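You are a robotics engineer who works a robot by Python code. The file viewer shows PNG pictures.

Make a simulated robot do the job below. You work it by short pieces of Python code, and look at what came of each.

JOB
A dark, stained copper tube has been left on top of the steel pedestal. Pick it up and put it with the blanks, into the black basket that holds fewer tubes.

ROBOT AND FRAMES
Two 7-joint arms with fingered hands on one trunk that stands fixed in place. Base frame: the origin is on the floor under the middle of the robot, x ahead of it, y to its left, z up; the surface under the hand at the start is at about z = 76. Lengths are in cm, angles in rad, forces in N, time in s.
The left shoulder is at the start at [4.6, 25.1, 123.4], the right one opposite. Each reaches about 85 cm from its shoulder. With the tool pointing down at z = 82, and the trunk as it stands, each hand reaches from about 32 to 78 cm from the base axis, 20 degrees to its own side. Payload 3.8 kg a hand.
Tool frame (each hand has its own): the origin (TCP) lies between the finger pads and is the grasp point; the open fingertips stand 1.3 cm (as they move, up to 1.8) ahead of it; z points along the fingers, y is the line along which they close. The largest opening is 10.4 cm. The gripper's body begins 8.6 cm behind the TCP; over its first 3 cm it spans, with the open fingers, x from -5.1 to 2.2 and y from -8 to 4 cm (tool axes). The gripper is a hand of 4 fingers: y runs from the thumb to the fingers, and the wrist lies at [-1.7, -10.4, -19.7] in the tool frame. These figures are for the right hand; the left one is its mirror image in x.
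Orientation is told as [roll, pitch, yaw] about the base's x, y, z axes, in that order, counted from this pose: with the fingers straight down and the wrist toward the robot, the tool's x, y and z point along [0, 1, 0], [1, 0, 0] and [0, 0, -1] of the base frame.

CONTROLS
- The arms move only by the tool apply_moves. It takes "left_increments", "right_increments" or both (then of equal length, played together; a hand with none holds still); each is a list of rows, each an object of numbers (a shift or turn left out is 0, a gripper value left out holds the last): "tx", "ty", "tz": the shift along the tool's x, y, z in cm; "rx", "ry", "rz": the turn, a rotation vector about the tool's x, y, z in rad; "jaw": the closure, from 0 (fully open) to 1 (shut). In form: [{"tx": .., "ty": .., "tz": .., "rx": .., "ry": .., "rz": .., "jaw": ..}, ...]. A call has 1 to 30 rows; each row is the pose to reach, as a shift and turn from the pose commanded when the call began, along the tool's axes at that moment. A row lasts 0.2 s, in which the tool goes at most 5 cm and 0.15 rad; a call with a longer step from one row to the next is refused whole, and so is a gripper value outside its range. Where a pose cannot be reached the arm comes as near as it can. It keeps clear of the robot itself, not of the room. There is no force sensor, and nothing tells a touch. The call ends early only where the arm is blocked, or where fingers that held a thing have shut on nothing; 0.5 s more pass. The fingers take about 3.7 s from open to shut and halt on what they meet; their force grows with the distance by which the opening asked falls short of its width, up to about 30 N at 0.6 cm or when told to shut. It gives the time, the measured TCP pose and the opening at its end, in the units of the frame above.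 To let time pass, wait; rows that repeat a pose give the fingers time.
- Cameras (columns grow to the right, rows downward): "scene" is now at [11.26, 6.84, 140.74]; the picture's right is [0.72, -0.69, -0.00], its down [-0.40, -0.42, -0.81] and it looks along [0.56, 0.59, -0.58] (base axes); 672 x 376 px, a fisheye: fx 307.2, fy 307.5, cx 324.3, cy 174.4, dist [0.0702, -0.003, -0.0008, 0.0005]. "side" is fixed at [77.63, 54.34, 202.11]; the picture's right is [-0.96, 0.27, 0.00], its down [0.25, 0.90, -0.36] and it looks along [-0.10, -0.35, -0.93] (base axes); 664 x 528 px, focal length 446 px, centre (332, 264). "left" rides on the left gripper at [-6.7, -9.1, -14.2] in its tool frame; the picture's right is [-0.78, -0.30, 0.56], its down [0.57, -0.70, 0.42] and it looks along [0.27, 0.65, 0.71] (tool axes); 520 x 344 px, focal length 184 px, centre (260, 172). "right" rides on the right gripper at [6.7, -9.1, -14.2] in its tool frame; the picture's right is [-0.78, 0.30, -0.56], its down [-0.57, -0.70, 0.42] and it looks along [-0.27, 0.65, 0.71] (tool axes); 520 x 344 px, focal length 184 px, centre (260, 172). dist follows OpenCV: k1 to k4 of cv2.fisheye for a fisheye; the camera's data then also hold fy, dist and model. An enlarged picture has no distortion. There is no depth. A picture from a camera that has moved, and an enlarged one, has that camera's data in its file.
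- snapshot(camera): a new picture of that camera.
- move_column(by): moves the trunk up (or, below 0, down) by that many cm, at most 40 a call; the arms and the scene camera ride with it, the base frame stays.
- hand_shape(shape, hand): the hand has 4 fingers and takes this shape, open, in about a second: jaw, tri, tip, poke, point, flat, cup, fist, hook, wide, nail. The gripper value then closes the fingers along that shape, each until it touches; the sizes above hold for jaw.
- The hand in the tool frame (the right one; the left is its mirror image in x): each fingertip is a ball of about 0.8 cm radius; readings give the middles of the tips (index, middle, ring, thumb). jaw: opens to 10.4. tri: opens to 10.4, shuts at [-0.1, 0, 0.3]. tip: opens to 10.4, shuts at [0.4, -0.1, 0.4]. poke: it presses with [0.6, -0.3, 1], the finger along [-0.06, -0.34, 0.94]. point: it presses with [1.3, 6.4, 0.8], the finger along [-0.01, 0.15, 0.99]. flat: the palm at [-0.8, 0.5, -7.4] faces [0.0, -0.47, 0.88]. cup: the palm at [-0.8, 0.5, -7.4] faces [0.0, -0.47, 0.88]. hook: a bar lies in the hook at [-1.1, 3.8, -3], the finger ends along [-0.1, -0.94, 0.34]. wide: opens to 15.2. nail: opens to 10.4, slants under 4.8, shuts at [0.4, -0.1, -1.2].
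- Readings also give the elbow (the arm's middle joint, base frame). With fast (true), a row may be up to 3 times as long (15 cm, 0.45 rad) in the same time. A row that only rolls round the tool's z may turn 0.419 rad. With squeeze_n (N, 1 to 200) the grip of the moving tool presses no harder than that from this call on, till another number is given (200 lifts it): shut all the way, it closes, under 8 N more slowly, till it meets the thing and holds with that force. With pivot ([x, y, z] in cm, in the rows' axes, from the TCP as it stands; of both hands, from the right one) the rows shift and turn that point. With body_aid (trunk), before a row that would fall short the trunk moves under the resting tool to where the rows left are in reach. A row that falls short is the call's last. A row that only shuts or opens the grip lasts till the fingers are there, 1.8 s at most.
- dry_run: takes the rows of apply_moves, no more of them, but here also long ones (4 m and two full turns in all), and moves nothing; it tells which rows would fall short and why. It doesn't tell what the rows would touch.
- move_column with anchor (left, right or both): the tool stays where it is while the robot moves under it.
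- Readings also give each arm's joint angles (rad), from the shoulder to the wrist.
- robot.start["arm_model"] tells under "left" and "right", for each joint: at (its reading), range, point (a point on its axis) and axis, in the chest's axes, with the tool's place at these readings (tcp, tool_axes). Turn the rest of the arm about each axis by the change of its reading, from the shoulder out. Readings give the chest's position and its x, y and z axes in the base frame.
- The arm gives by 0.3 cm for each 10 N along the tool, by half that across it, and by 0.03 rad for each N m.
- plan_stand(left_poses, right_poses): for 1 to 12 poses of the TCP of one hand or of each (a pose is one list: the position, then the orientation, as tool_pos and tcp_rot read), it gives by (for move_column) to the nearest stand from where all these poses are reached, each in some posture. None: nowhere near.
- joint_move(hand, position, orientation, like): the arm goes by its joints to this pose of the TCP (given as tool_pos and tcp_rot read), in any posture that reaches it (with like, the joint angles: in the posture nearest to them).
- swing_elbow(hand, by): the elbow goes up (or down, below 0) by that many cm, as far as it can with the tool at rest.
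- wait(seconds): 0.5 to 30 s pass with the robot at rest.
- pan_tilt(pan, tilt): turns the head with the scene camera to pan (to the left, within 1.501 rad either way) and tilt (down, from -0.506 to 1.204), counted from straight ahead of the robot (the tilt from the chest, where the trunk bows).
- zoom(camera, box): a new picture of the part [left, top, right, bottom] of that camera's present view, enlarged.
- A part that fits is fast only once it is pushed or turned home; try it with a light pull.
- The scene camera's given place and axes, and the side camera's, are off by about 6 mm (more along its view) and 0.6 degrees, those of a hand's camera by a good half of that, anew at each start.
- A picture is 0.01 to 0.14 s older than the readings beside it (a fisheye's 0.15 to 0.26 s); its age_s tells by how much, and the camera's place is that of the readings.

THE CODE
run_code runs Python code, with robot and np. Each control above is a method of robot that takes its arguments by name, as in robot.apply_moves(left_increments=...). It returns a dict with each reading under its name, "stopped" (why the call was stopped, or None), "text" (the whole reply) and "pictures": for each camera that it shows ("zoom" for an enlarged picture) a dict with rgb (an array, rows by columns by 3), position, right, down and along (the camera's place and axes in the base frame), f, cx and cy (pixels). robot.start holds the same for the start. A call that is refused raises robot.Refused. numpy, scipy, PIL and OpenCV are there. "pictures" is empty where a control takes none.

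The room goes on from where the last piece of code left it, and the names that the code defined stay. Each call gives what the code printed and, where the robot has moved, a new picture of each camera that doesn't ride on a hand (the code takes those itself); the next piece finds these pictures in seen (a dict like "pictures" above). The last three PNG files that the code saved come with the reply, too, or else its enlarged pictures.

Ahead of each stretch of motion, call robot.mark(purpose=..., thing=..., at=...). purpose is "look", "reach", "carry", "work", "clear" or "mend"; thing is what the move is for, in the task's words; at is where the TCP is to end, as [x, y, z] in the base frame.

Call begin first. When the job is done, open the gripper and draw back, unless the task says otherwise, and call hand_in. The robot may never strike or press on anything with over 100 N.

Request:
begin()

```text
The code runs in /workdir/runs/start0.
time: 0.0
left_tool_pos: [43.89, 40.58, 137.24]
left_tcp_rot: [-0.002, 0.002, 0.0]
left_opening: 10.37
left_shape: jaw
left_fingertips: [[-1.26, 5.88, 0.32], [1.13, 5.99, 0.41], [3.51, 5.95, 0.05], [-0.01, -6.04, 0.1]]
left_joint angles: [2.04, 1.065, -0.911, 1.611, 1.457, -2.014, 0.48]
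left_elbow: [20.44, 52.32, 131.87]
right_tool_pos: [50.71, -6.58, 138.54]
right_tcp_rot: [-0.001, 0.001, -0.001]
right_opening: 10.38
right_shape: jaw
right_fingertips: [[1.23, 5.84, 0.23], [-1.11, 6.04, 0.42], [-3.54, 5.89, 0.05], [-0.04, -6.07, 0.06]]
right_joint angles: [2.197, 0.278, -1.211, 1.344, -1.737, 1.874, -2.117]
right_elbow: [31.09, -31.0, 141.17]
trunk travel left (down, up): [-38.6, 37.0]
chest position: [3.0, 0.2, 123.36]
chest axes: [[0.9973, -0.0003, -0.0734], [0.0002, 1.0, -0.0011], [0.0734, 0.0011, 0.9973]]
head pan, tilt: [0.806, 0.616]
at 0 s; pictures: scene, side
```

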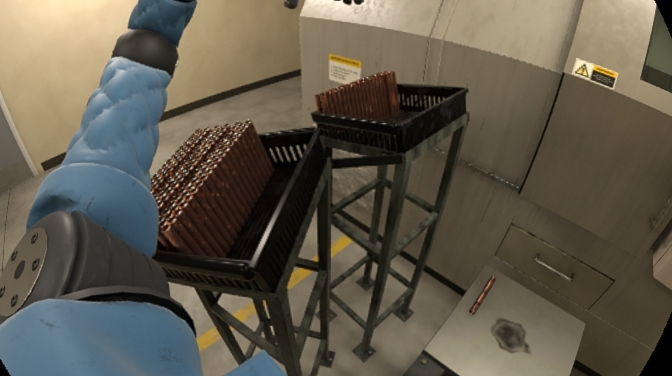

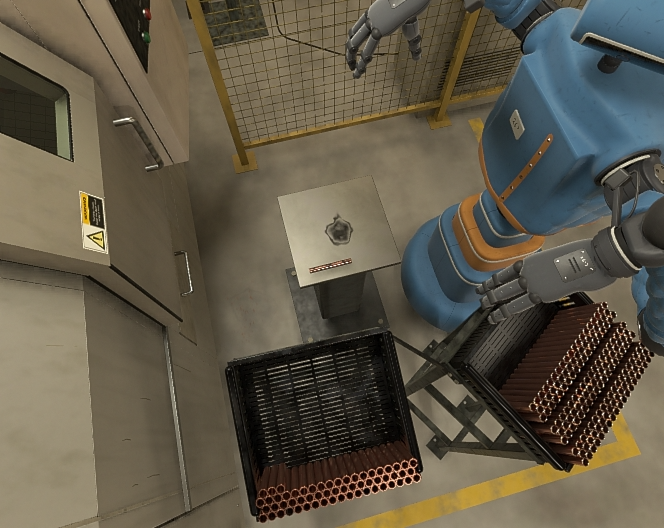

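```python
print(robot.start.keys())
for k,v in robot.start.items():
    if k!='pictures': print(k, v)
for c,p in robot.start['pictures'].items():
    print(c,{k:(v if k!='rgb' else v.shape) for k,v in p.items()})
z1=robot.zoom(camera='side',box=[270,165,410,305])
z2=robot.zoom(camera='scene',box=[420,240,600,376])
z3=robot.zoom(camera='side',box=[210,315,440,528])
for z in (z1,z2,z3):
    print({k:(v if k!='rgb' else v.shape) for k,v in z['pictures']['zoom'].items()})
```

```text
dict_keys(['stopped', 'text', 'time', 'left_tool_pos', 'left_tcp_rot', 'left_opening', 'left_shape', 'left_fingertips', 'left_joint angles', 'left_elbow', 'right_tool_pos', 'right_tcp_rot', 'right_opening', 'right_shape', 'right_fingertips', 'right_joint angles', 'right_elbow', 'trunk travel left (down, up)', 'chest position', 'chest axes', 'head pan, tilt', 'pictures', 'arm_model'])
stopped None
text time: 0.0
left_tool_pos: [43.89, 40.58, 137.24]
left_tcp_rot: [-0.002, 0.002, 0.0]
left_opening: 10.37
left_shape: jaw
left_fingertips: [[-1.26, 5.88, 0.32], [1.13, 5.99, 0.41], [3.51, 5.95, 0.05], [-0.01, -6.04, 0.1]]
left_joint angles: [2.04, 1.065, -0.911, 1.611, 1.457, -2.014, 0.48]
left_elbow: [20.44, 52.32, 131.87]
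right_tool_pos: [50.71, -6.58, 138.54]
right_tcp_rot: [-0.001, 0.001, -0.001]
right_opening: 10.38
right_shape: jaw
right_fingertips: [[1.23, 5.84, 0.23], [-1.11, 6.04, 0.42], [-3.54, 5.89, 0.05], [-0.04, -6.07, 0.06]]
right_joint angles: [2.197, 0.278, -1.211, 1.344, -1.737, 1.874, -2.117]
right_elbow: [31.09, -31.0, 141.17]
trunk travel left (down, up): [-38.6, 37.0]
chest position: [3.0, 0.2, 123.36]
chest axes: [[0.9973, -0.0003, -0.0734], [0.0002, 1.0, -0.0011], [0.0734, 0.0011, 0.9973]]
head pan, tilt: [0.806, 0.616]
time 0.0
left_tool_pos [43.89, 40.58, 137.24]
left_tcp_rot [-0.002, 0.002, 0.0]
left_opening 10.37
left_shape jaw
left_fingertips [[-1.26, 5.88, 0.32], [1.13, 5.99, 0.41], [3.51, 5.95, 0.05], [-0.01, -6.04, 0.1]]
left_joint angles [2.04, 1.065, -0.911, 1.611, 1.457, -2.014, 0.48]
left_elbow [20.44, 52.32, 131.87]
right_tool_pos [50.71, -6.58, 138.54]
right_tcp_rot [-0.001, 0.001, -0.001]
right_opening 10.38
right_shape jaw
right_fingertips [[1.23, 5.84, 0.23], [-1.11, 6.04, 0.42], [-3.54, 5.89, 0.05], [-0.04, -6.07, 0.06]]
right_joint angles [2.197, 0.278, -1.211, 1.344, -1.737, 1.874, -2.117]
right_elbow [31.09, -31.0, 141.17]
trunk travel left (down, up) [-38.6, 37.0]
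chest position [3.0, 0.2, 123.36]
chest axes [[0.9973, -0.0003, -0.0734], [0.0002, 1.0, -0.0011], [0.0734, 0.0011, 0.9973]]
head pan, tilt [0.806, 0.616]
arm_model {'left': {'at': [2.03977, 1.065, -0.91036, 1.61059, 1.45752, -2.01411, 0.48066], 'range': [[-1.15192, 2.96706], [-0.40143, 2.56563], [-2.56563, 2.56563], [0.03491, 2.51327], [-2.86234, 2.86234], [-2.00713, 2.00713], [-3.00197, 3.00197]], 'point': [[1.61, 18.03, 0.09], [1.61, 24.93, 0.09], [5.78, 33.39, 2.23], [16.51, 51.99, 9.77], [20.86, 50.55, 18.63], [27.32, 42.09, 35.84], [30.95, 42.09, 31.71]], 'axis': [[0.0001, -1.0, -0.0011], [-0.4547, -0.001, 0.8906], [-0.4314, -0.8746, -0.2213], [0.8371, -0.2966, -0.4597], [-0.319, 0.418, -0.8506], [-0.347, -0.8867, -0.3056], [-0.6599, -0.0007, 0.7514]], 'slides': [False, False, False, False, False, False, False], 'tcp': [39.2, 40.43, 17.02], 'tool_axes': [[-0.0005, 1.0, 0.0006], [0.9972, 0.0004, 0.0748], [0.0748, 0.0006, -0.9972]]}, 'right': {'at': [2.19789, 0.27838, -1.21073, 1.34355, -1.7373, 1.87501, -2.11761], 'range': [[-1.15192, 2.96706], [-0.40143, 2.56563], [-2.56563, 2.56563], [0.03491, 2.51327], [-2.86234, 2.86234], [-2.00713, 2.00713], [-3.00197, 3.00197]], 'point': [[1.61, -18.3, 0.05], [1.61, -25.2, 0.04], [9.13, -27.87, 5.52], [26.66, -31.42, 19.59], [30.56, -25.06, 26.2], [34.1, -8.58, 37.4], [37.73, -8.57, 33.27]], 'axis': [[0.0001, -1.0, -0.0011], [0.5893, 0.0009, -0.8079], [0.7768, -0.2753, 0.5663], [-0.6297, -0.3397, 0.6986], [0.175, 0.8142, 0.5536], [-0.642, 0.5206, -0.5628], [0.6598, 0.0012, -0.7515]], 'slides': [False, False, False, False, False, False, False], 'tcp': [45.99, -6.87, 18.59], 'tool_axes': [[-0.0003, 1.0, 0.0014], [0.9972, 0.0002, 0.0747], [0.0747, 0.0014, -0.9972]]}}
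scene {'position': array([ 11.26,   6.84, 140.74]), 'right': array([ 0.7211, -0.6929, -0.0015]), 'down': array([-0.4032, -0.4179, -0.8141]), 'along': array([ 0.5635,  0.5876, -0.5807]), 'f': 307.2, 'cx': 324.3, 'cy': 174.4, 'fy': 307.5, 'dist': array([ 0.0702, -0.003 , -0.0008,  0.0005]), 'model': 'fisheye', 'age_s': 0.22, 'rgb': (376, 672, 3)}
right {'position': array([ 41.66,   0.21, 152.5 ]), 'right': array([ 0.2961, -0.7757,  0.5574]), 'down': array([-0.7026, -0.5723, -0.423 ]), 'along': array([ 0.6471, -0.2663, -0.7144]), 'f': 184.4, 'cx': 260.0, 'cy': 172.0, 'age_s': 0.1, 'rgb': (344, 520, 3)}
left {'position': array([ 34.77,  33.96, 151.59]), 'right': array([-0.2973, -0.7769, -0.5551]), 'down': array([-0.7023,  0.5718, -0.4241]), 'along': array([ 0.6469,  0.2637, -0.7155]), 'f': 184.4, 'cx': 260.0, 'cy': 172.0, 'age_s': 0.101, 'rgb': (344, 520, 3)}
side {'position': array([ 77.63,  54.34, 202.11]), 'right': array([-0.964 ,  0.2659,  0.    ]), 'down': array([ 0.2476,  0.8976, -0.3646]), 'along': array([-0.097 , -0.3515, -0.9312]), 'f': 445.6, 'cx': 332.0, 'cy': 264.0, 'age_s': 0.126, 'rgb': (528, 664, 3)}
{'position': array([ 77.63,  54.34, 202.11]), 'right': array([-0.964 ,  0.2659,  0.    ]), 'down': array([ 0.2476,  0.8976, -0.3646]), 'along': array([-0.097 , -0.3515, -0.9312]), 'f': 1680.4, 'cx': 301.8, 'cy': 373.4, 'age_s': 0.126, 'rgb': (528, 664, 3)}
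{'position': array([ 11.26,   6.84, 140.74]), 'right': array([ 0.7211, -0.6929, -0.0015]), 'down': array([-0.4032, -0.4179, -0.8141]), 'along': array([ 0.5635,  0.5876, -0.5807]), 'f': 644.7, 'cx': -209.0, 'cy': -57.3, 'age_s': 0.22, 'rgb': (672, 672, 3)}
{'position': array([ 77.63,  54.34, 202.11]), 'right': array([-0.964 ,  0.2659,  0.    ]), 'down': array([ 0.2476,  0.8976, -0.3646]), 'along': array([-0.097 , -0.3515, -0.9312]), 'f': 1104.5, 'cx': 349.4, 'cy': -126.4, 'age_s': 0.126, 'rgb': (528, 664, 3)}
at 0 s; pictures: 002_zoom.png, 003_zoom.png, 004_zoom.png
```

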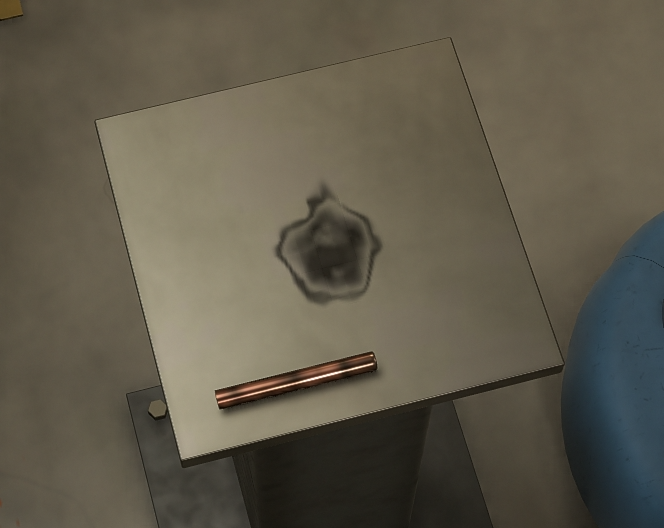

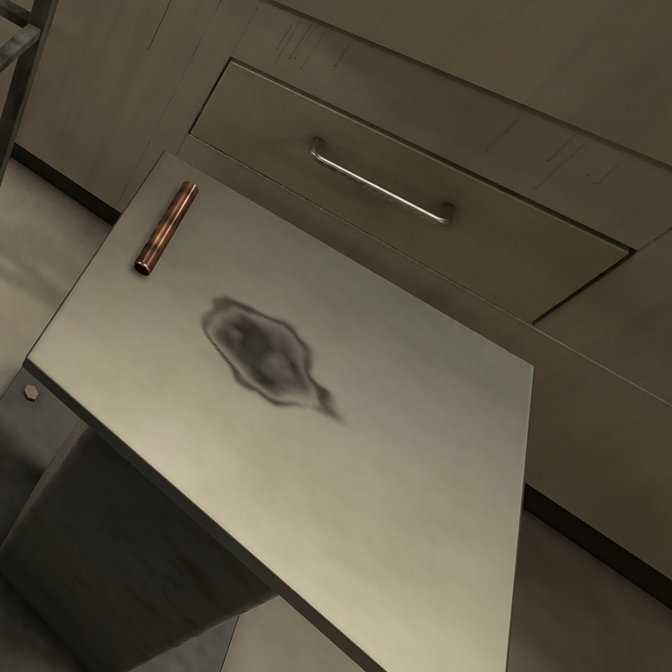

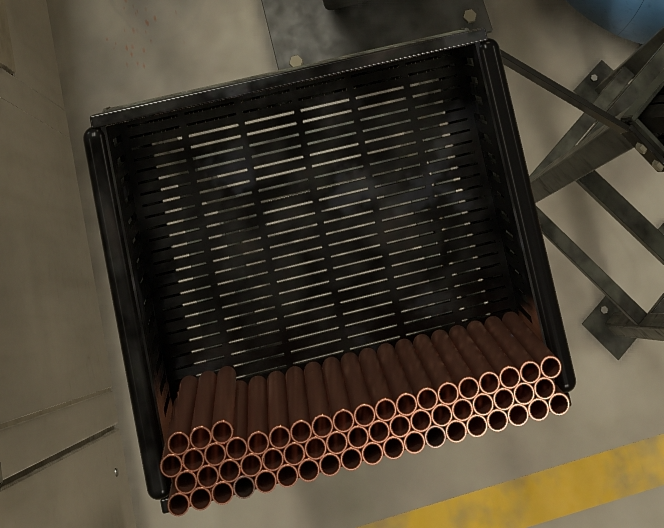

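```python
from PIL import Image
z4=robot.zoom(camera='scene',box=[300,50,480,180])
l0=robot.snapshot(camera='left')
r0=robot.snapshot(camera='right')
def save(p,name,s=1):
    im=Image.fromarray(p['rgb'])
    if s!=1: im=im.resize((int(im.width*s),int(im.height*s)),Image.LANCZOS)
    im.save(name)
save(z4['pictures']['zoom'],'a.png',1.5)
save(l0['pictures']['left'],'b.png',2)
save(r0['pictures']['right'],'c.png',2)
print({k:(v if k!='rgb' else v.shape) for k,v in z4['pictures']['zoom'].items()})
```

```text
{'position': array([ 11.26,   6.84, 140.74]), 'right': array([ 0.7211, -0.6929, -0.0015]), 'down': array([-0.4032, -0.4179, -0.8141]), 'along': array([ 0.5635,  0.5876, -0.5807]), 'f': 1028.1, 'cx': 84.8, 'cy': 560.0, 'age_s': 0.22, 'rgb': (672, 672, 3)}
at 0 s; pictures: a.png, b.png, c.png
```

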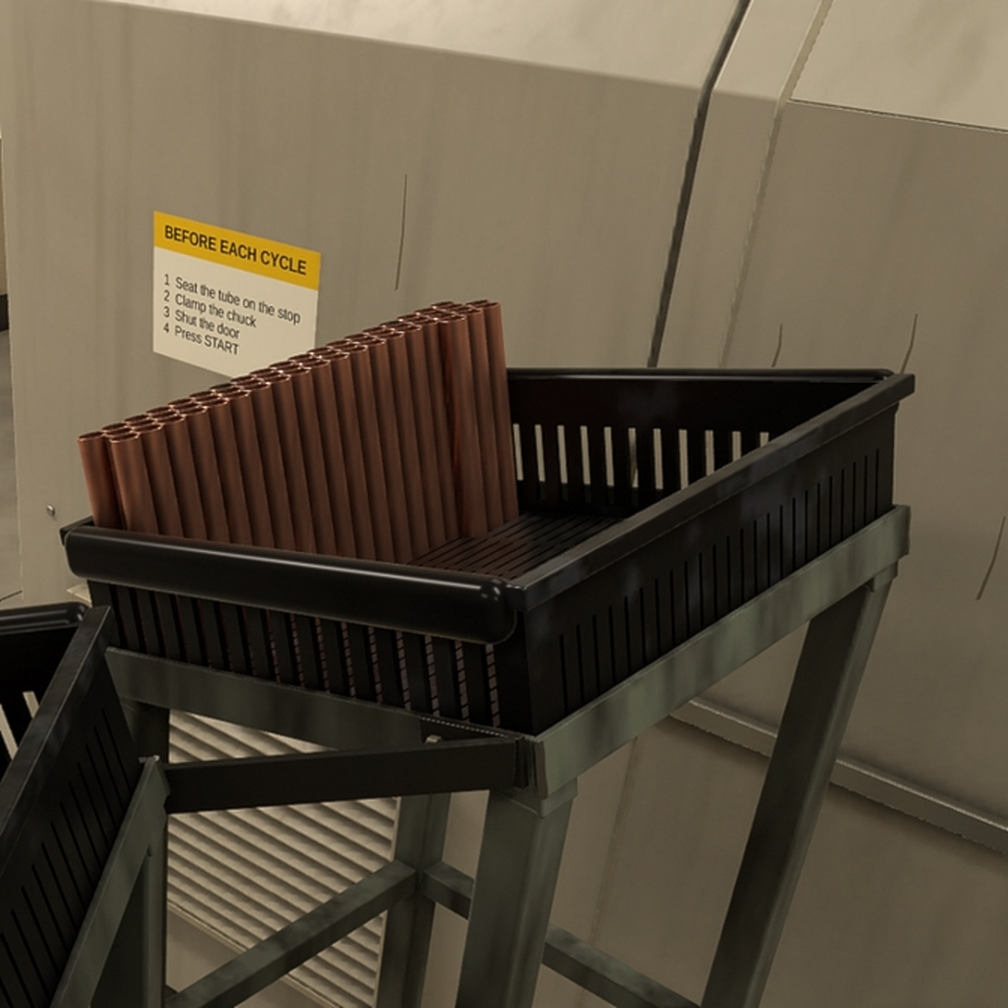

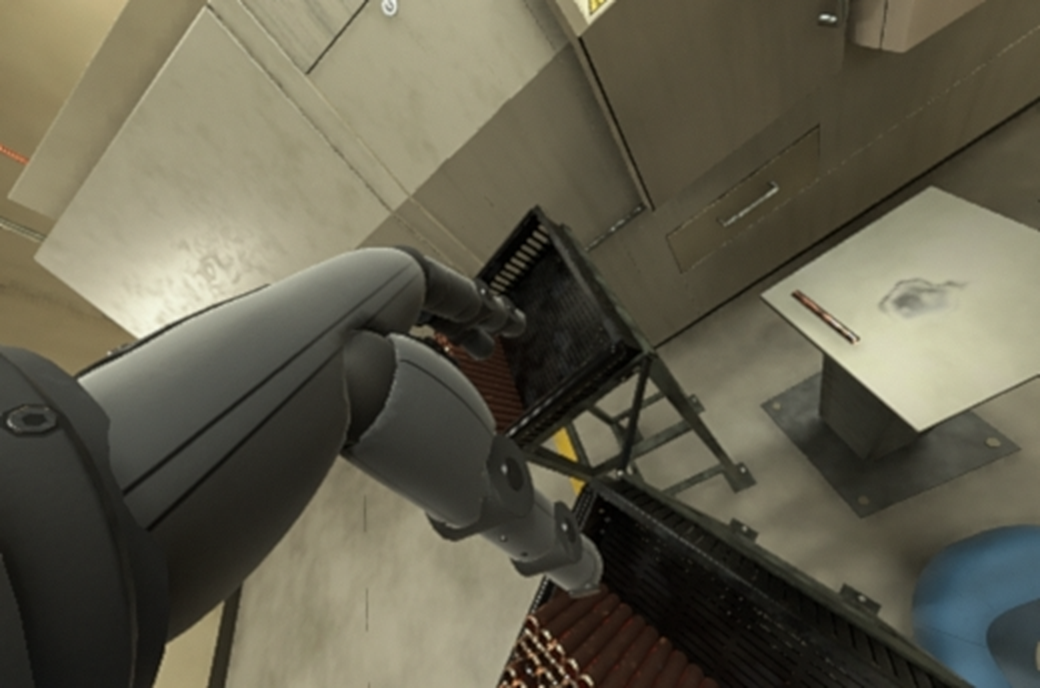

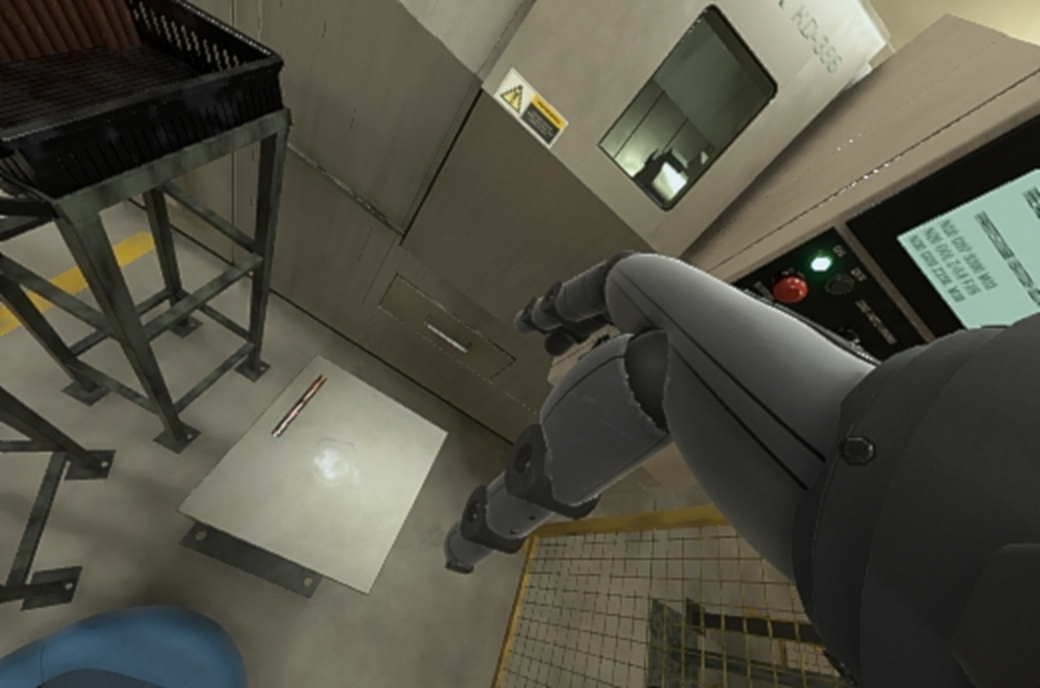

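```python
import cv2
def ray(p,u,v):
    if p.get('model')=='fisheye':
        K=np.array([[p['f'],0,p['cx']],[0,p['fy'],p['cy']],[0,0,1]])
        x,y=cv2.fisheye.undistortPoints(np.array([[[u,v]]],float),K,np.array(p['dist'],float))[0,0]
    else:
        x=(u-p['cx'])/p['f'];y=(v-p['cy'])/p['f']
    d=np.array(p['along'])+x*np.array(p['right'])+y*np.array(p['down'])
    return np.array(p['position'],float),d/np.linalg.norm(d)
def tri(*rays):
    A=np.zeros((3,3));b=np.zeros(3)
    for o,d in rays:
        M=np.eye(3)-np.outer(d,d);A+=M;b+=M@o
    X=np.linalg.solve(A,b)
    return X.round(2),[round(float(np.linalg.norm(np.cross(X-o,d))),2) for o,d in rays]
def onz(r,z):
    o,d=r;return o+d*(z-o[2])/d[2]
def proj(p,X):
    q=np.array(X,float)-p['position']
    c=np.array([q@p['right'],q@p['down'],q@p['along']])
    if p.get('model')=='fisheye':
        K=np.array([[p['f'],0,p['cx']],[0,p['fy'],p['cy']],[0,0,1]])
        return cv2.fisheye.distortPoints(np.array([[c[:2]/c[2]]]),K,np.array(p['dist'],float))[0,0]
    return np.array([p['cx']+p['f']*c[0]/c[2],p['cy']+p['f']*c[1]/c[2]])
Z1,Z2,Z3,Z4=[z['pictures']['zoom'] for z in (z1,z2,z3,z4)]
L0=l0['pictures']['left'];R0=r0['pictures']['right']
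print('ped far-left',tri(ray(Z1,181,460),ray(Z2,165,151)), tri(ray(Z1,181,460),ray(Z2,165,151),ray(L0,381,147.5),ray(R0,160,177.5)))
print('ped near-left',tri(ray(Z1,563,365),ray(Z2,26,358)), tri(ray(Z1,563,365),ray(Z2,26,358),ray(L0,459,216),ray(R0,89,255)))
print('ped far-right',tri(ray(Z1,95,121),ray(Z2,534,366)),tri(ray(Z1,95,121),ray(Z2,534,366),ray(L0,465.5,93),ray(R0,223.5,216.5)))
print('ped near-right',tri(ray(Z1,451,38),ray(R0,184,296)))
print('tube far',tri(ray(Z1,217,399),ray(Z2,191,186)))
print('tube near',tri(ray(Z1,376,361),ray(Z2,142,268)))
s=1/1.5
print('basket far-right rim',tri(ray(Z3,91,117),ray(Z4,914*s,376*s)))
print('basket near-right rim',tri(ray(Z3,486,31),ray(Z4,525*s,588*s)))
print('basket near-left rim',tri(ray(Z3,570,402),ray(Z4,62*s,528*s)))
print('tube top near-left',tri(ray(Z3,560,404),ray(Z4,91*s,437*s)))
print('tube top row3 near',tri(ray(Z3,550,367),ray(Z4,124*s,437*s)))
print('tube top row4 far',tri(ray(Z3,178,442),ray(Z4,487*s,304*s)))
print('tube bottom row4 far',tri(ray(Z3,187,376),ray(Z4,519*s,514*s)))
z5=robot.zoom(camera='side',box=[295,240,365,296]);Z5=z5['pictures']['zoom']
z6=robot.zoom(camera='scene',box=[455,265,515,325]);Z6=z6['pictures']['zoom']
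z7=robot.zoom(camera='side',box=[420,270,664,490]);Z7=z7['pictures']['zoom']
```

```text
ped far-left (array([75.79, 11.04, 76.47]), [0.4, 0.4]) (array([75.67, 10.63, 76.27]), [0.7, 0.42, 0.83, 0.51])
ped near-left (array([44.17, 11.15, 75.98]), [0.52, 0.52]) (array([44.06, 10.88, 75.91]), [0.72, 0.42, 0.88, 0.65])
ped far-right (array([ 75.47, -20.35,  76.95]), [0.49, 0.49]) (array([ 75.25, -20.36,  77.16]), [0.63, 0.41, 0.77, 0.48])
ped near-right (array([ 44.44, -19.48,  77.93]), [0.58, 0.58])
tube far (array([71.85,  7.24, 77.72]), [0.45, 0.45])
tube near (array([58.85,  7.31, 77.57]), [0.57, 0.57])
basket far-right rim (array([ 93.66,  35.31, 114.28]), [0.3, 0.3])
basket near-right rim (array([ 61.45,  36.7 , 113.01]), [0.42, 0.42])
basket near-left rim (array([ 62.77,  65.71, 105.86]), [0.05, 0.05])
tube top near-left (array([ 64.33,  65.02, 110.77]), [0.09, 0.09])
tube top row3 near (array([ 64.29,  62.4 , 111.49]), [0.05, 0.05])
tube top row4 far (array([ 91.98,  59.79, 113.13]), [0.06, 0.06])
tube bottom row4 far (array([ 92.28,  55.78, 100.84]), [0.22, 0.22])
at 0 s; pictures: 008_zoom.png, 009_zoom.png, 010_zoom.png
```

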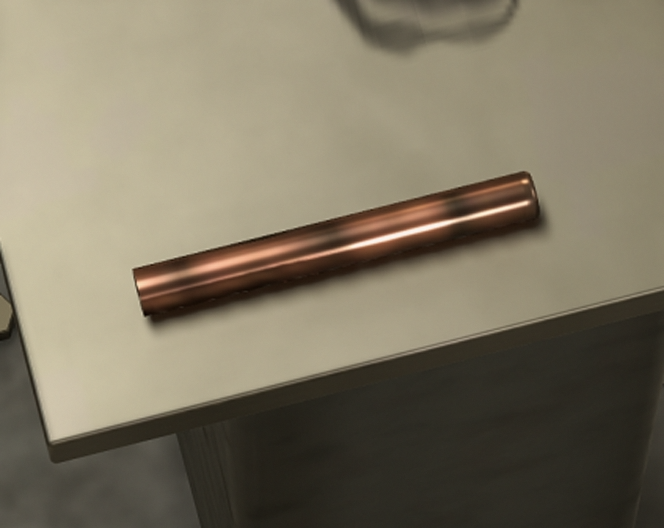

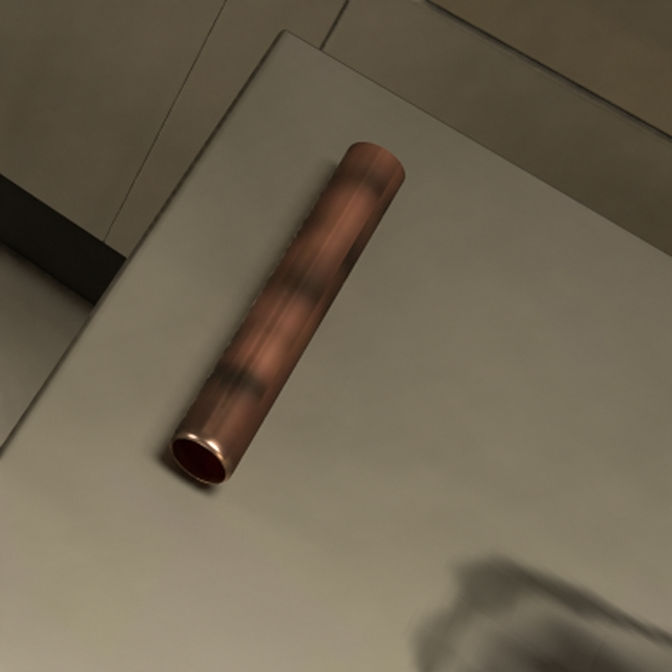

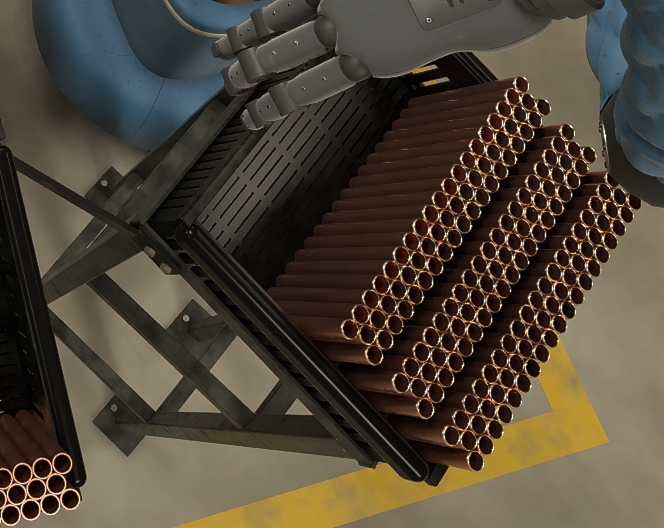

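```python
from scipy.spatial.transform import Rotation as Rot
B0=np.array([[0,1,0],[1,0,0],[0,0,-1]],float).T
def rpy2R(r): return Rot.from_euler('xyz',r).as_matrix()@B0
def R2rpy(R): return Rot.from_matrix(R@B0.T).as_euler('xyz')
def ps(*poses,hand='left'):
    try:
        r=robot.plan_stand(**{hand+'_poses':[list(map(float,p)) for p in poses]})
        return r['text']
    except robot.Refused as e: return 'REF '+str(e)
for p in ([65.3,7.3,77,0,0,-1.57],[65.3,7.3,77,0,0,1.57],[65.3,7.3,77,0,-0.2,-1.57],[65.3,7.3,77,0,-0.2,1.57],[70,50,103.5,0,0,1.57],[70,50,103.5,0,-0.2,1.57],[70,47,104,0,0,0],[70,47,104,-0.26,0,0],[70,47,104,0,0,-1.57],[70,47,104,0.4,-0.3,-1.57],[75,47,104,0,0,0],[80,47,104,0,0,0]):
    print(p,ps(p))
print(ps([65.3,7.3,77,0,0,1.57],hand='right'))
z8=robot.zoom(camera='scene',box=[140,100,345,305]);Z8=z8['pictures']['zoom']
z9=robot.zoom(camera='right',box=[110,170,190,230]);Z9=z9['pictures']['zoom']
z10=robot.zoom(camera='left',box=[370,125,460,190]);Z10=z10['pictures']['zoom']
```

```text
[65.3, 7.3, 77, 0, 0, -1.57] by: -30.0
[65.3, 7.3, 77, 0, 0, 1.57] by: None
[65.3, 7.3, 77, 0, -0.2, -1.57] by: -30.0
[65.3, 7.3, 77, 0, -0.2, 1.57] by: None
[70, 50, 103.5, 0, 0, 1.57] by: None
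[70, 50, 103.5, 0, -0.2, 1.57] by: None
[70, 47, 104, 0, 0, 0] by: -10.0
[70, 47, 104, -0.26, 0, 0] by: None
[70, 47, 104, 0, 0, -1.57] by: None
[70, 47, 104, 0.4, -0.3, -1.57] by: None
[75, 47, 104, 0, 0, 0] by: None
[80, 47, 104, 0, 0, 0] by: None
by: -30.0
at 0 s; pictures: scene, side, 024_zoom.png, 025_zoom.png, 026_zoom.png
```

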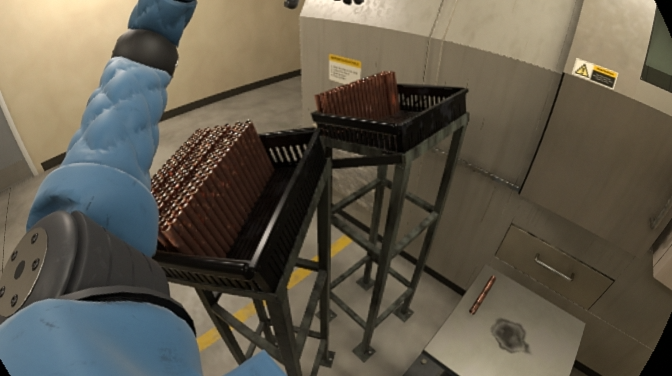

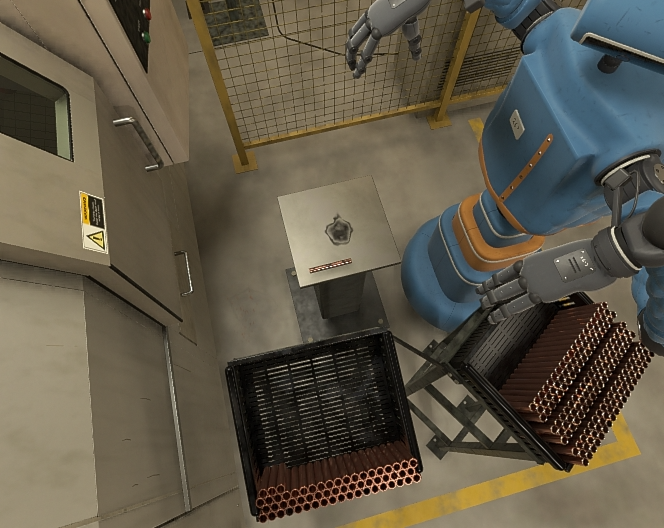

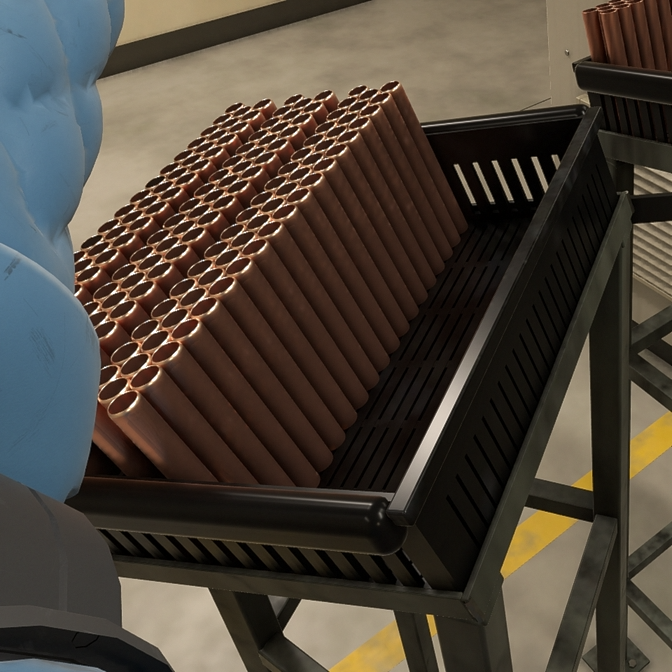

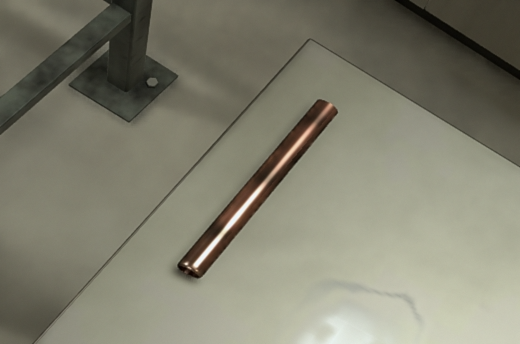

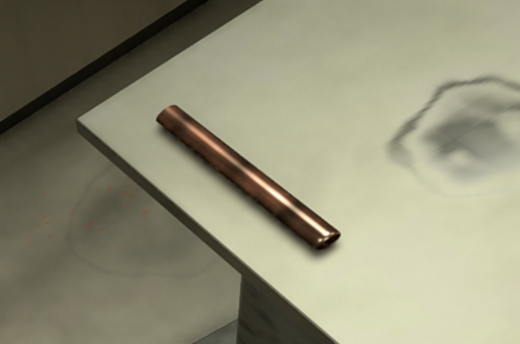

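```python
print('tube far',tri(ray(Z5,138,292),ray(Z6,376,166),ray(Z9,327,108),ray(Z10,166,114)))
print('tube near',tri(ray(Z5,533,195),ray(Z6,199,459),ray(Z9,189,270),ray(Z10,328,241)))
print('tube far hands',tri(ray(Z9,327,108),ray(Z10,166,114)))
print('tube near hands',tri(ray(Z9,189,270),ray(Z10,328,241)))
print('corner',tri(ray(Z5,49,444),ray(Z6,284,30),ray(Z9,309,39),ray(Z10,77,120)),tri(ray(Z9,309,39),ray(Z10,77,120)))
for nm,P,a,b in (('side',Z5,(138,292),(533,195)),('scene',Z6,(376,166),(199,459)),('right',Z9,(327,108),(189,270)),('left',Z10,(166,114),(328,241))):
    A=onz(ray(P,*a),76.8);Bq=onz(ray(P,*b),76.8);print(nm,A.round(2),Bq.round(2),np.linalg.norm(A-Bq))
print('diam',49.5/Z5['f']*np.dot(np.array([65,7,77])-Z5['position'],Z5['along']))
print('b2 far-high rim',tri(ray(Z7,177,228),ray(Z8,597,107)))
print('b2 tube top far',tri(ray(Z7,349,328),ray(Z8,391,86)))
print('b2 tube top near',tri(ray(Z7,521,84),ray(Z8,124,403)))
print('b2 near-high rim z113',onz(ray(Z8,410,515),113),onz(ray(Z8,410,515),110))
print('b2 frame far corner',tri(ray(Z7,140,228),ray(Z8,630,196)))
print('b2 tube bottom near',tri(ray(Z7,413,100),ray(Z8,290,510)))
z11=robot.zoom(camera='left',box=[240,200,520,344]);Z11=z11['pictures']['zoom']
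z12=robot.zoom(camera='left',box=[200,90,380,240]);Z12=z12['pictures']['zoom']
z13=robot.zoom(camera='right',box=[0,0,170,120]);Z13=z13['pictures']['zoom']
def saveb(p,name,s=2,g=0.6):
    a=(255*(p['rgb']/255.)**g).astype(np.uint8)
    im=Image.fromarray(a);im.resize((int(im.width*s),int(im.height*s)),Image.LANCZOS).save(name)
saveb(Z11,'a.png');saveb(Z12,'b.png');saveb(Z13,'c.png')
```

```text
tube far (array([71.69,  6.99, 77.4 ]), [0.6, 0.41, 0.34, 0.73])
tube near (array([58.75,  7.05, 77.43]), [0.69, 0.4, 0.51, 0.82])
tube far hands (array([71.32,  6.87, 77.88]), [0.51, 0.51])
tube near hands (array([58.51,  6.91, 77.97]), [0.63, 0.63])
corner (array([75.58, 10.88, 76.54]), [0.59, 0.42, 0.33, 0.81]) (array([75.09, 10.73, 77.14]), [0.54, 0.54])
side [71.71  7.4  76.8 ] [58.65  7.55 76.8 ] 13.059460622896083
scene [72.76  6.79 76.8 ] [59.61  6.8  76.8 ] 13.145901475938023
right [72.3   7.07 76.8 ] [59.42  7.14 76.8 ] 12.874855926822827
left [71.29  6.46 76.8 ] [58.22  6.43 76.8 ] 13.067769337925535
diam 1.5832783032207387
b2 far-high rim (array([ 49.33,  47.99, 112.31]), [0.09, 0.09])
b2 tube top far (array([ 39.44,  59.02, 113.45]), [0.06, 0.06])
b2 tube top near (array([ 14.62,  44.16, 110.28]), [0.15, 0.15])
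b2 near-high rim z113 [ 20.14634811  27.12528307 113.        ] [ 21.10738071  29.3190772  110.        ]
b2 frame far corner (array([ 50.52,  46.29, 105.08]), [0.5, 0.5])
b2 tube bottom near (array([ 19.2 ,  41.54, 100.57]), [0.49, 0.49])
at 0 s; pictures: a.png, b.png, c.png
```

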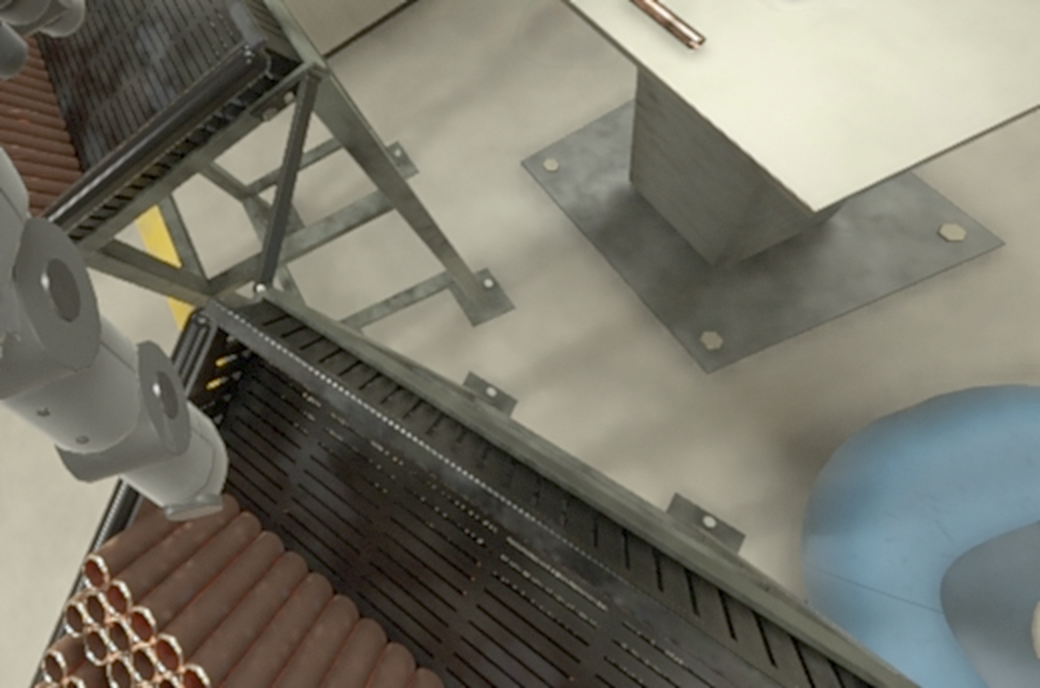

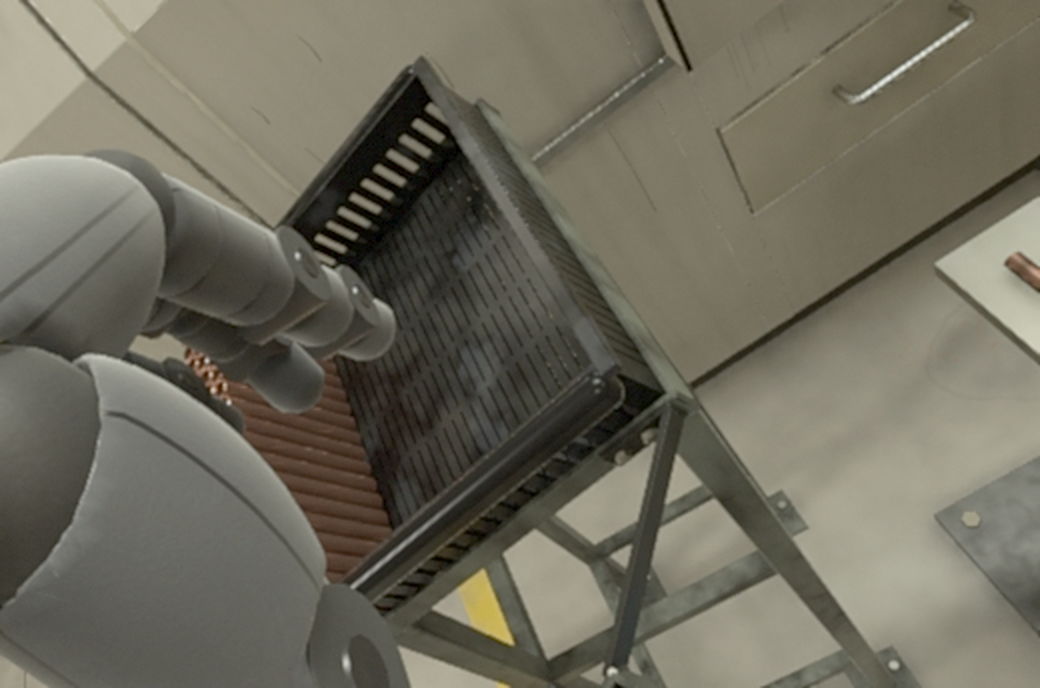

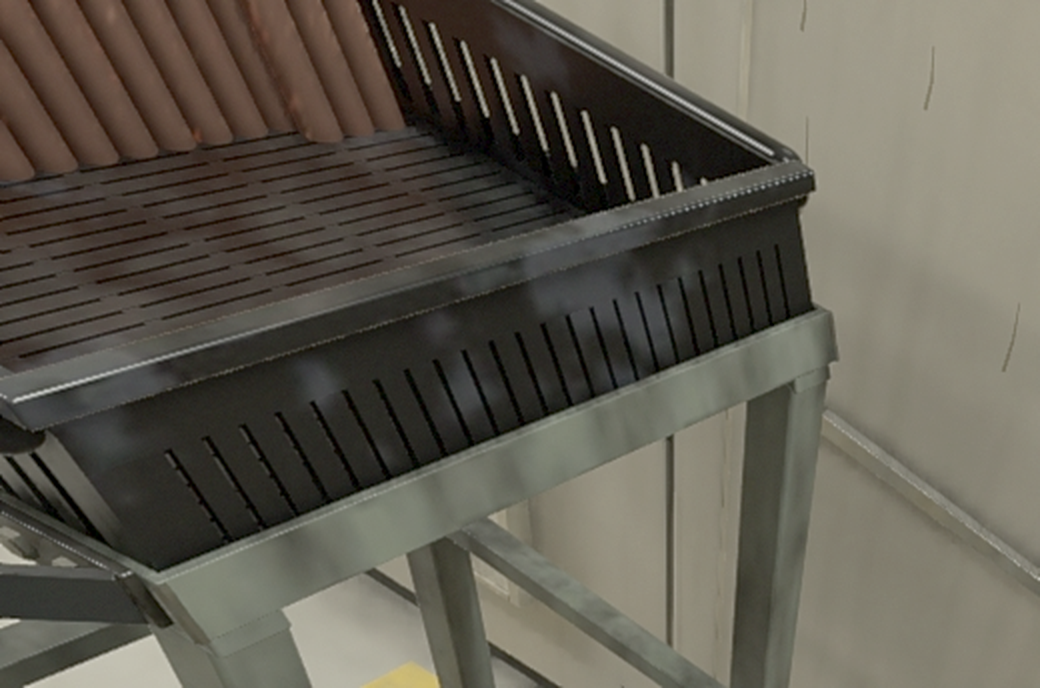

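```python
AM=robot.start['arm_model']['left']
q0=np.array(AM['at']);PT=np.array(AM['point']);AX=np.array(AM['axis']);AX/=np.linalg.norm(AX,axis=1)[:,None]
RNG=np.array(AM['range'])
CH=(np.array(robot.start['chest position']),np.array(robot.start['chest axes']).T)
def fk(q,ch=None):
    ch=ch or CH
    R=ch[1].copy();t=ch[0].copy();pts=[]
    for i in range(7):
        pts.append(R@PT[i]+t)
        Ri=Rot.from_rotvec(AX[i]*(q[i]-q0[i])).as_matrix()
        t=t+R@(PT[i]-Ri@PT[i]);R=R@Ri
    return R@np.array(AM['tcp'])+t,R@np.array(AM['tool_axes']).T,np.array(pts)
p,R,pts=fk(q0);print(p,R.round(3),pts.round(1))
print('wrist in tool',R.T@(pts[5]-p))
for e in (0.035,0.2,0.3,0.4,0.5,0.6,0.8):
    q=q0.copy();q[3]=e;_,_,pp=fk(q);print(e,np.linalg.norm(pp[5]-pp[1]))
import time
t=time.time()
for wz in (90,100,110,123,135,145):
    out=[]
    for wx in np.arange(54,76,1.5):
        out.append((float(wx),ps([wx+10.4,25.1-1.7,wz-19.7,0,0,0])[4:]))
    print(wz,out)
print(time.time()-t)
za=robot.zoom(camera='side',box=[464,190,664,350]);zb=robot.zoom(camera='side',box=[330,0,560,130])
saveb(za['pictures']['zoom'],'a.png',1.5,0.8);saveb(zb['pictures']['zoom'],'b.png',1.5,0.8)
```

```text
[ 43.351514  40.636962 137.412293] [[-0.     1.     0.001]
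 [ 1.     0.    -0.001]
 [-0.     0.001 -1.   ]] [[  4.6  18.2 123.3]
 [  4.6  25.1 123.3]
 [  8.9  33.6 125.1]
 [ 20.2  52.2 131.8]
 [ 25.2  50.8 140.4]
 [ 32.9  42.3 157.1]
 [ 36.2  42.3 152.7]]
wrist in tool [  1.67780144 -10.43831786 -19.65488927]
0.035 62.09198737306273
0.2 62.279631906956666
0.3 62.18745559498141
0.4 61.94008696305002
0.5 61.53814698774939
0.6 60.98264496585939
0.8 59.41691840410152
90 [(54.0, '-20.0'), (55.5, '-20.0'), (57.0, '-20.0'), (58.5, '-20.0'), (60.0, '-30.0'), (61.5, '-30.0'), (63.0, '-30.0'), (64.5, '-30.0'), (66.0, '-30.0'), (67.5, '-30.0'), (69.0, '-30.0'), (70.5, '-30.0'), (72.0, '-30.0'), (73.5, '-30.0'), (75.0, 'None')]
100 [(54.0, '-10.0'), (55.5, '-10.0'), (57.0, '-20.0'), (58.5, '-20.0'), (60.0, '-20.0'), (61.5, '-30.0'), (63.0, '-30.0'), (64.5, '-30.0'), (66.0, '-30.0'), (67.5, '-30.0'), (69.0, '-30.0'), (70.5, '-30.0'), (72.0, '-30.0'), (73.5, '-30.0'), (75.0, 'None')]
110 [(54.0, '-10.0'), (55.5, '-10.0'), (57.0, '-10.0'), (58.5, '-20.0'), (60.0, '-20.0'), (61.5, '-30.0'), (63.0, '-30.0'), (64.5, '-30.0'), (66.0, '-30.0'), (67.5, '-30.0'), (69.0, '-30.0'), (70.5, '-30.0'), (72.0, '-30.0'), (73.5, 'None'), (75.0, 'None')]
123 [(54.0, '0.0'), (55.5, '-10.0'), (57.0, '-10.0'), (58.5, '-20.0'), (60.0, '-20.0'), (61.5, '-20.0'), (63.0, '-20.0'), (64.5, '-20.0'), (66.0, '-20.0'), (67.5, 'None'), (69.0, 'None'), (70.5, 'None'), (72.0, 'None'), (73.5, 'None'), (75.0, 'None')]
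135 [(54.0, '0.0'), (55.5, '0.0'), (57.0, '0.0'), (58.5, '0.0'), (60.0, '0.0'), (61.5, '0.0'), (63.0, 'None'), (64.5, 'None'), (66.0, 'None'), (67.5, 'None'), (69.0, 'None'), (70.5, 'None'), (72.0, 'None'), (73.5, 'None'), (75.0, 'None')]
145 [(54.0, '10.0'), (55.5, '10.0'), (57.0, '10.0'), (58.5, '10.0'), (60.0, '10.0'), (61.5, 'None'), (63.0, 'None'), (64.5, 'None'), (66.0, 'None'), (67.5, 'None'), (69.0, 'None'), (70.5, 'None'), (72.0, 'None'), (73.5, 'None'), (75.0, 'None')]
11.435625553131104
at 0 s; pictures: scene, side, a.png, b.png
```

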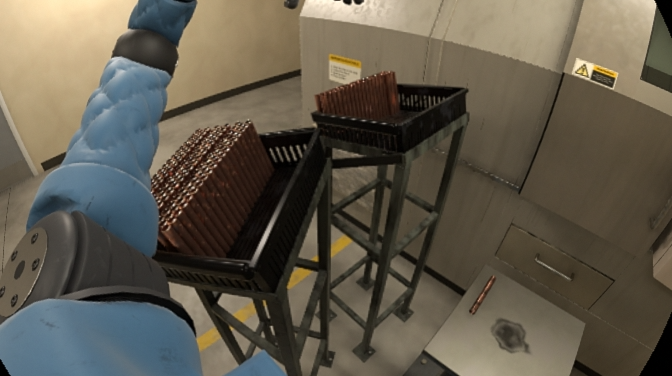

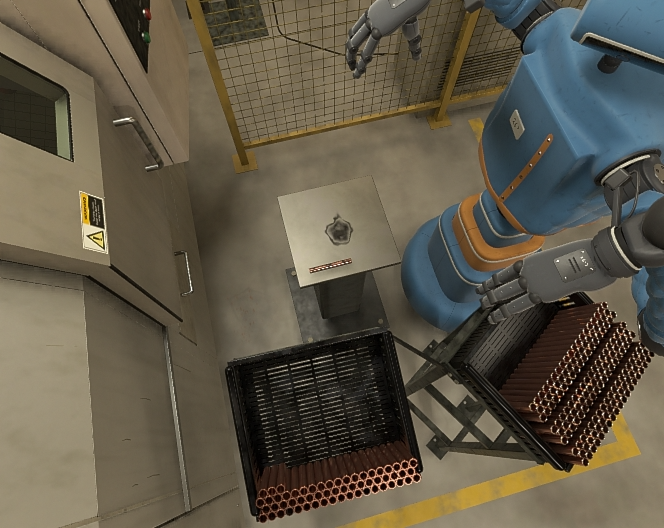

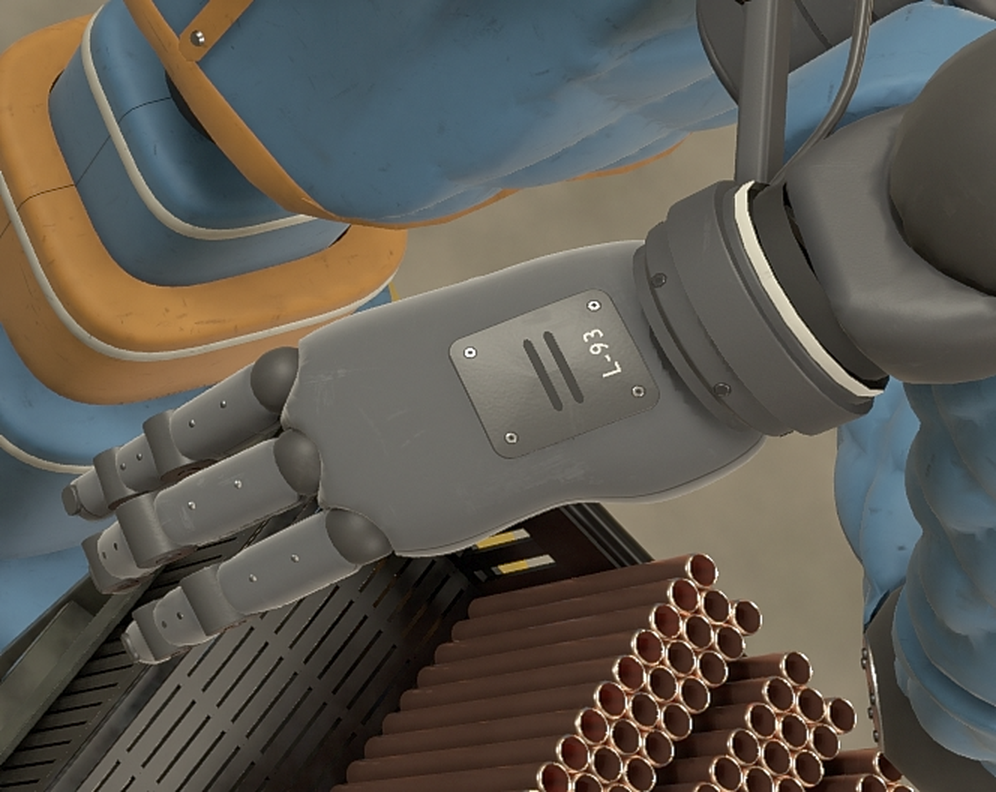

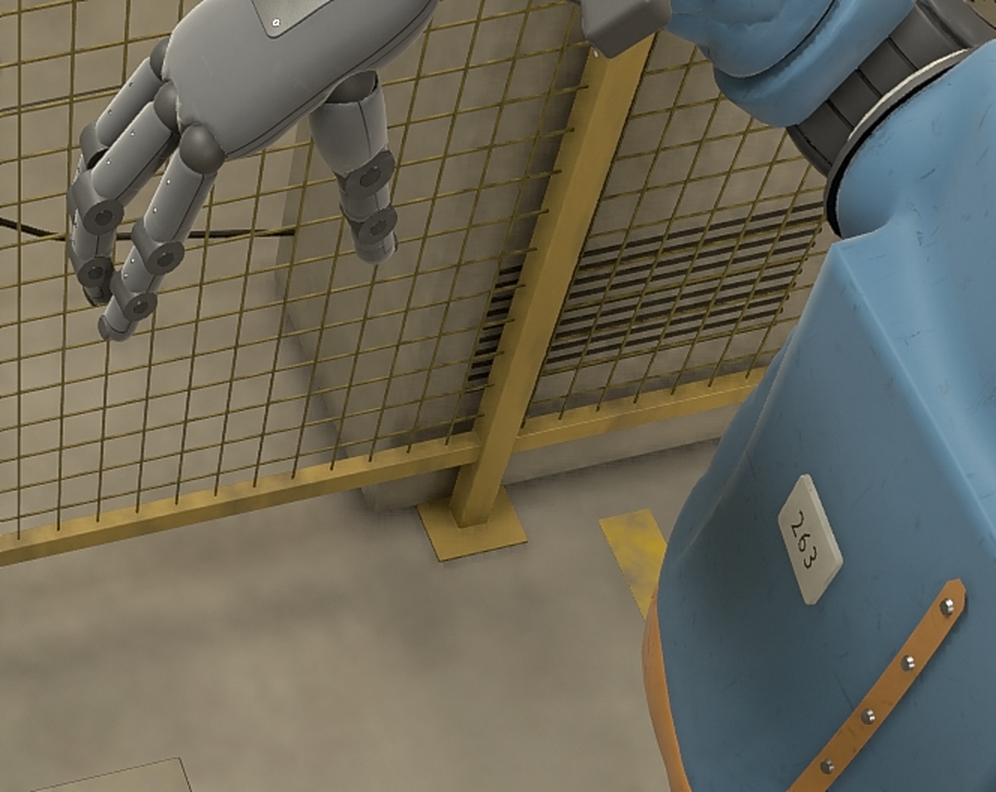

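```python
def rows_for(poses,p0,R0_):
    rows=[]
    for ps_ in poses:
        p,R=ps_[0],ps_[1]
        t=R0_.T@(np.array(p)-p0);r=Rot.from_matrix(R0_.T@R).as_rotvec()
        d=dict(tx=t[0],ty=t[1],tz=t[2],rx=r[0],ry=r[1],rz=r[2])
        if len(ps_)>2 and ps_[2] is not None: d['jaw']=ps_[2]
        rows.append({k:float(v) for k,v in d.items()})
    return rows
def Rx(a): return Rot.from_euler('x',a,degrees=True).as_matrix()
def Ry(a): return Rot.from_euler('y',a,degrees=True).as_matrix()
def Rz(a): return Rot.from_euler('z',a,degrees=True).as_matrix()
P0=np.array(robot.start['left_tool_pos']);RR0=rpy2R(robot.start['left_tcp_rot'])
for th,x in ((30,65.2),(25,65.2),(20,65.2),(20,63.5),(15,63)):
    Rg=Ry(-th)@Rz(-90)@B0
    r=robot.dry_run(left_increments=rows_for([([60,12,110],Rg),([x-1,7,86],Rg),([x,7,77.2],Rg)],P0,RR0))
    print(th,x,Rg[:,2].round(2),r['text'],[k for k in r.keys()])
zc=robot.zoom(camera='scene',box=[320,230,470,376]);ZC=zc['pictures']['zoom']
zd=robot.zoom(camera='right',box=[0,150,200,320]);ZD=zd['pictures']['zoom']
ze=robot.zoom(camera='side',box=[40,150,240,310]);ZE=ze['pictures']['zoom']
saveb(ZC,'a.png',1.5,0.8);saveb(ZD,'b.png',2,0.8);saveb(ZE,'c.png',1.5,0.8)
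```

```text
30 65.2 [ 0.5   0.   -0.87] every row is in reach
left fingertips at the last pose, as now bent (base frame): [[64.2, 1.2, 76.5], [66.2, 1.1, 77.6], [68.1, 1.1, 79.1], [65.1, 13.1, 77.3]] ['stopped', 'text', 'every row is in reach', 'left fingertips at the last pose, as now bent (base frame)', 'pictures']
25 65.2 [ 0.42  0.   -0.91] every row is in reach
left fingertips at the last pose, as now bent (base frame): [[64.1, 1.2, 76.6], [66.2, 1.1, 77.5], [68.2, 1.1, 78.9], [65.1, 13.1, 77.3]] ['stopped', 'text', 'every row is in reach', 'left fingertips at the last pose, as now bent (base frame)', 'pictures']
20 65.2 [ 0.34  0.   -0.94] every row is in reach
left fingertips at the last pose, as now bent (base frame): [[64.0, 1.2, 76.7], [66.2, 1.1, 77.4], [68.4, 1.1, 78.6], [65.1, 13.1, 77.3]] ['stopped', 'text', 'every row is in reach', 'left fingertips at the last pose, as now bent (base frame)', 'pictures']
20 63.5 [ 0.34  0.   -0.94] every row is in reach
left fingertips at the last pose, as now bent (base frame): [[62.3, 1.2, 76.7], [64.5, 1.1, 77.4], [66.7, 1.1, 78.6], [63.4, 13.1, 77.3]] ['stopped', 'text', 'every row is in reach', 'left fingertips at the last pose, as now bent (base frame)', 'pictures']
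15 63 [ 0.26  0.   -0.97] every row is in reach
left fingertips at the last pose, as now bent (base frame): [[61.8, 1.2, 76.8], [64.0, 1.1, 77.3], [66.2, 1.1, 78.3], [62.9, 13.1, 77.3]] ['stopped', 'text', 'every row is in reach', 'left fingertips at the last pose, as now bent (base frame)', 'pictures']
at 0 s; pictures: scene, side, a.png, b.png, c.png
```

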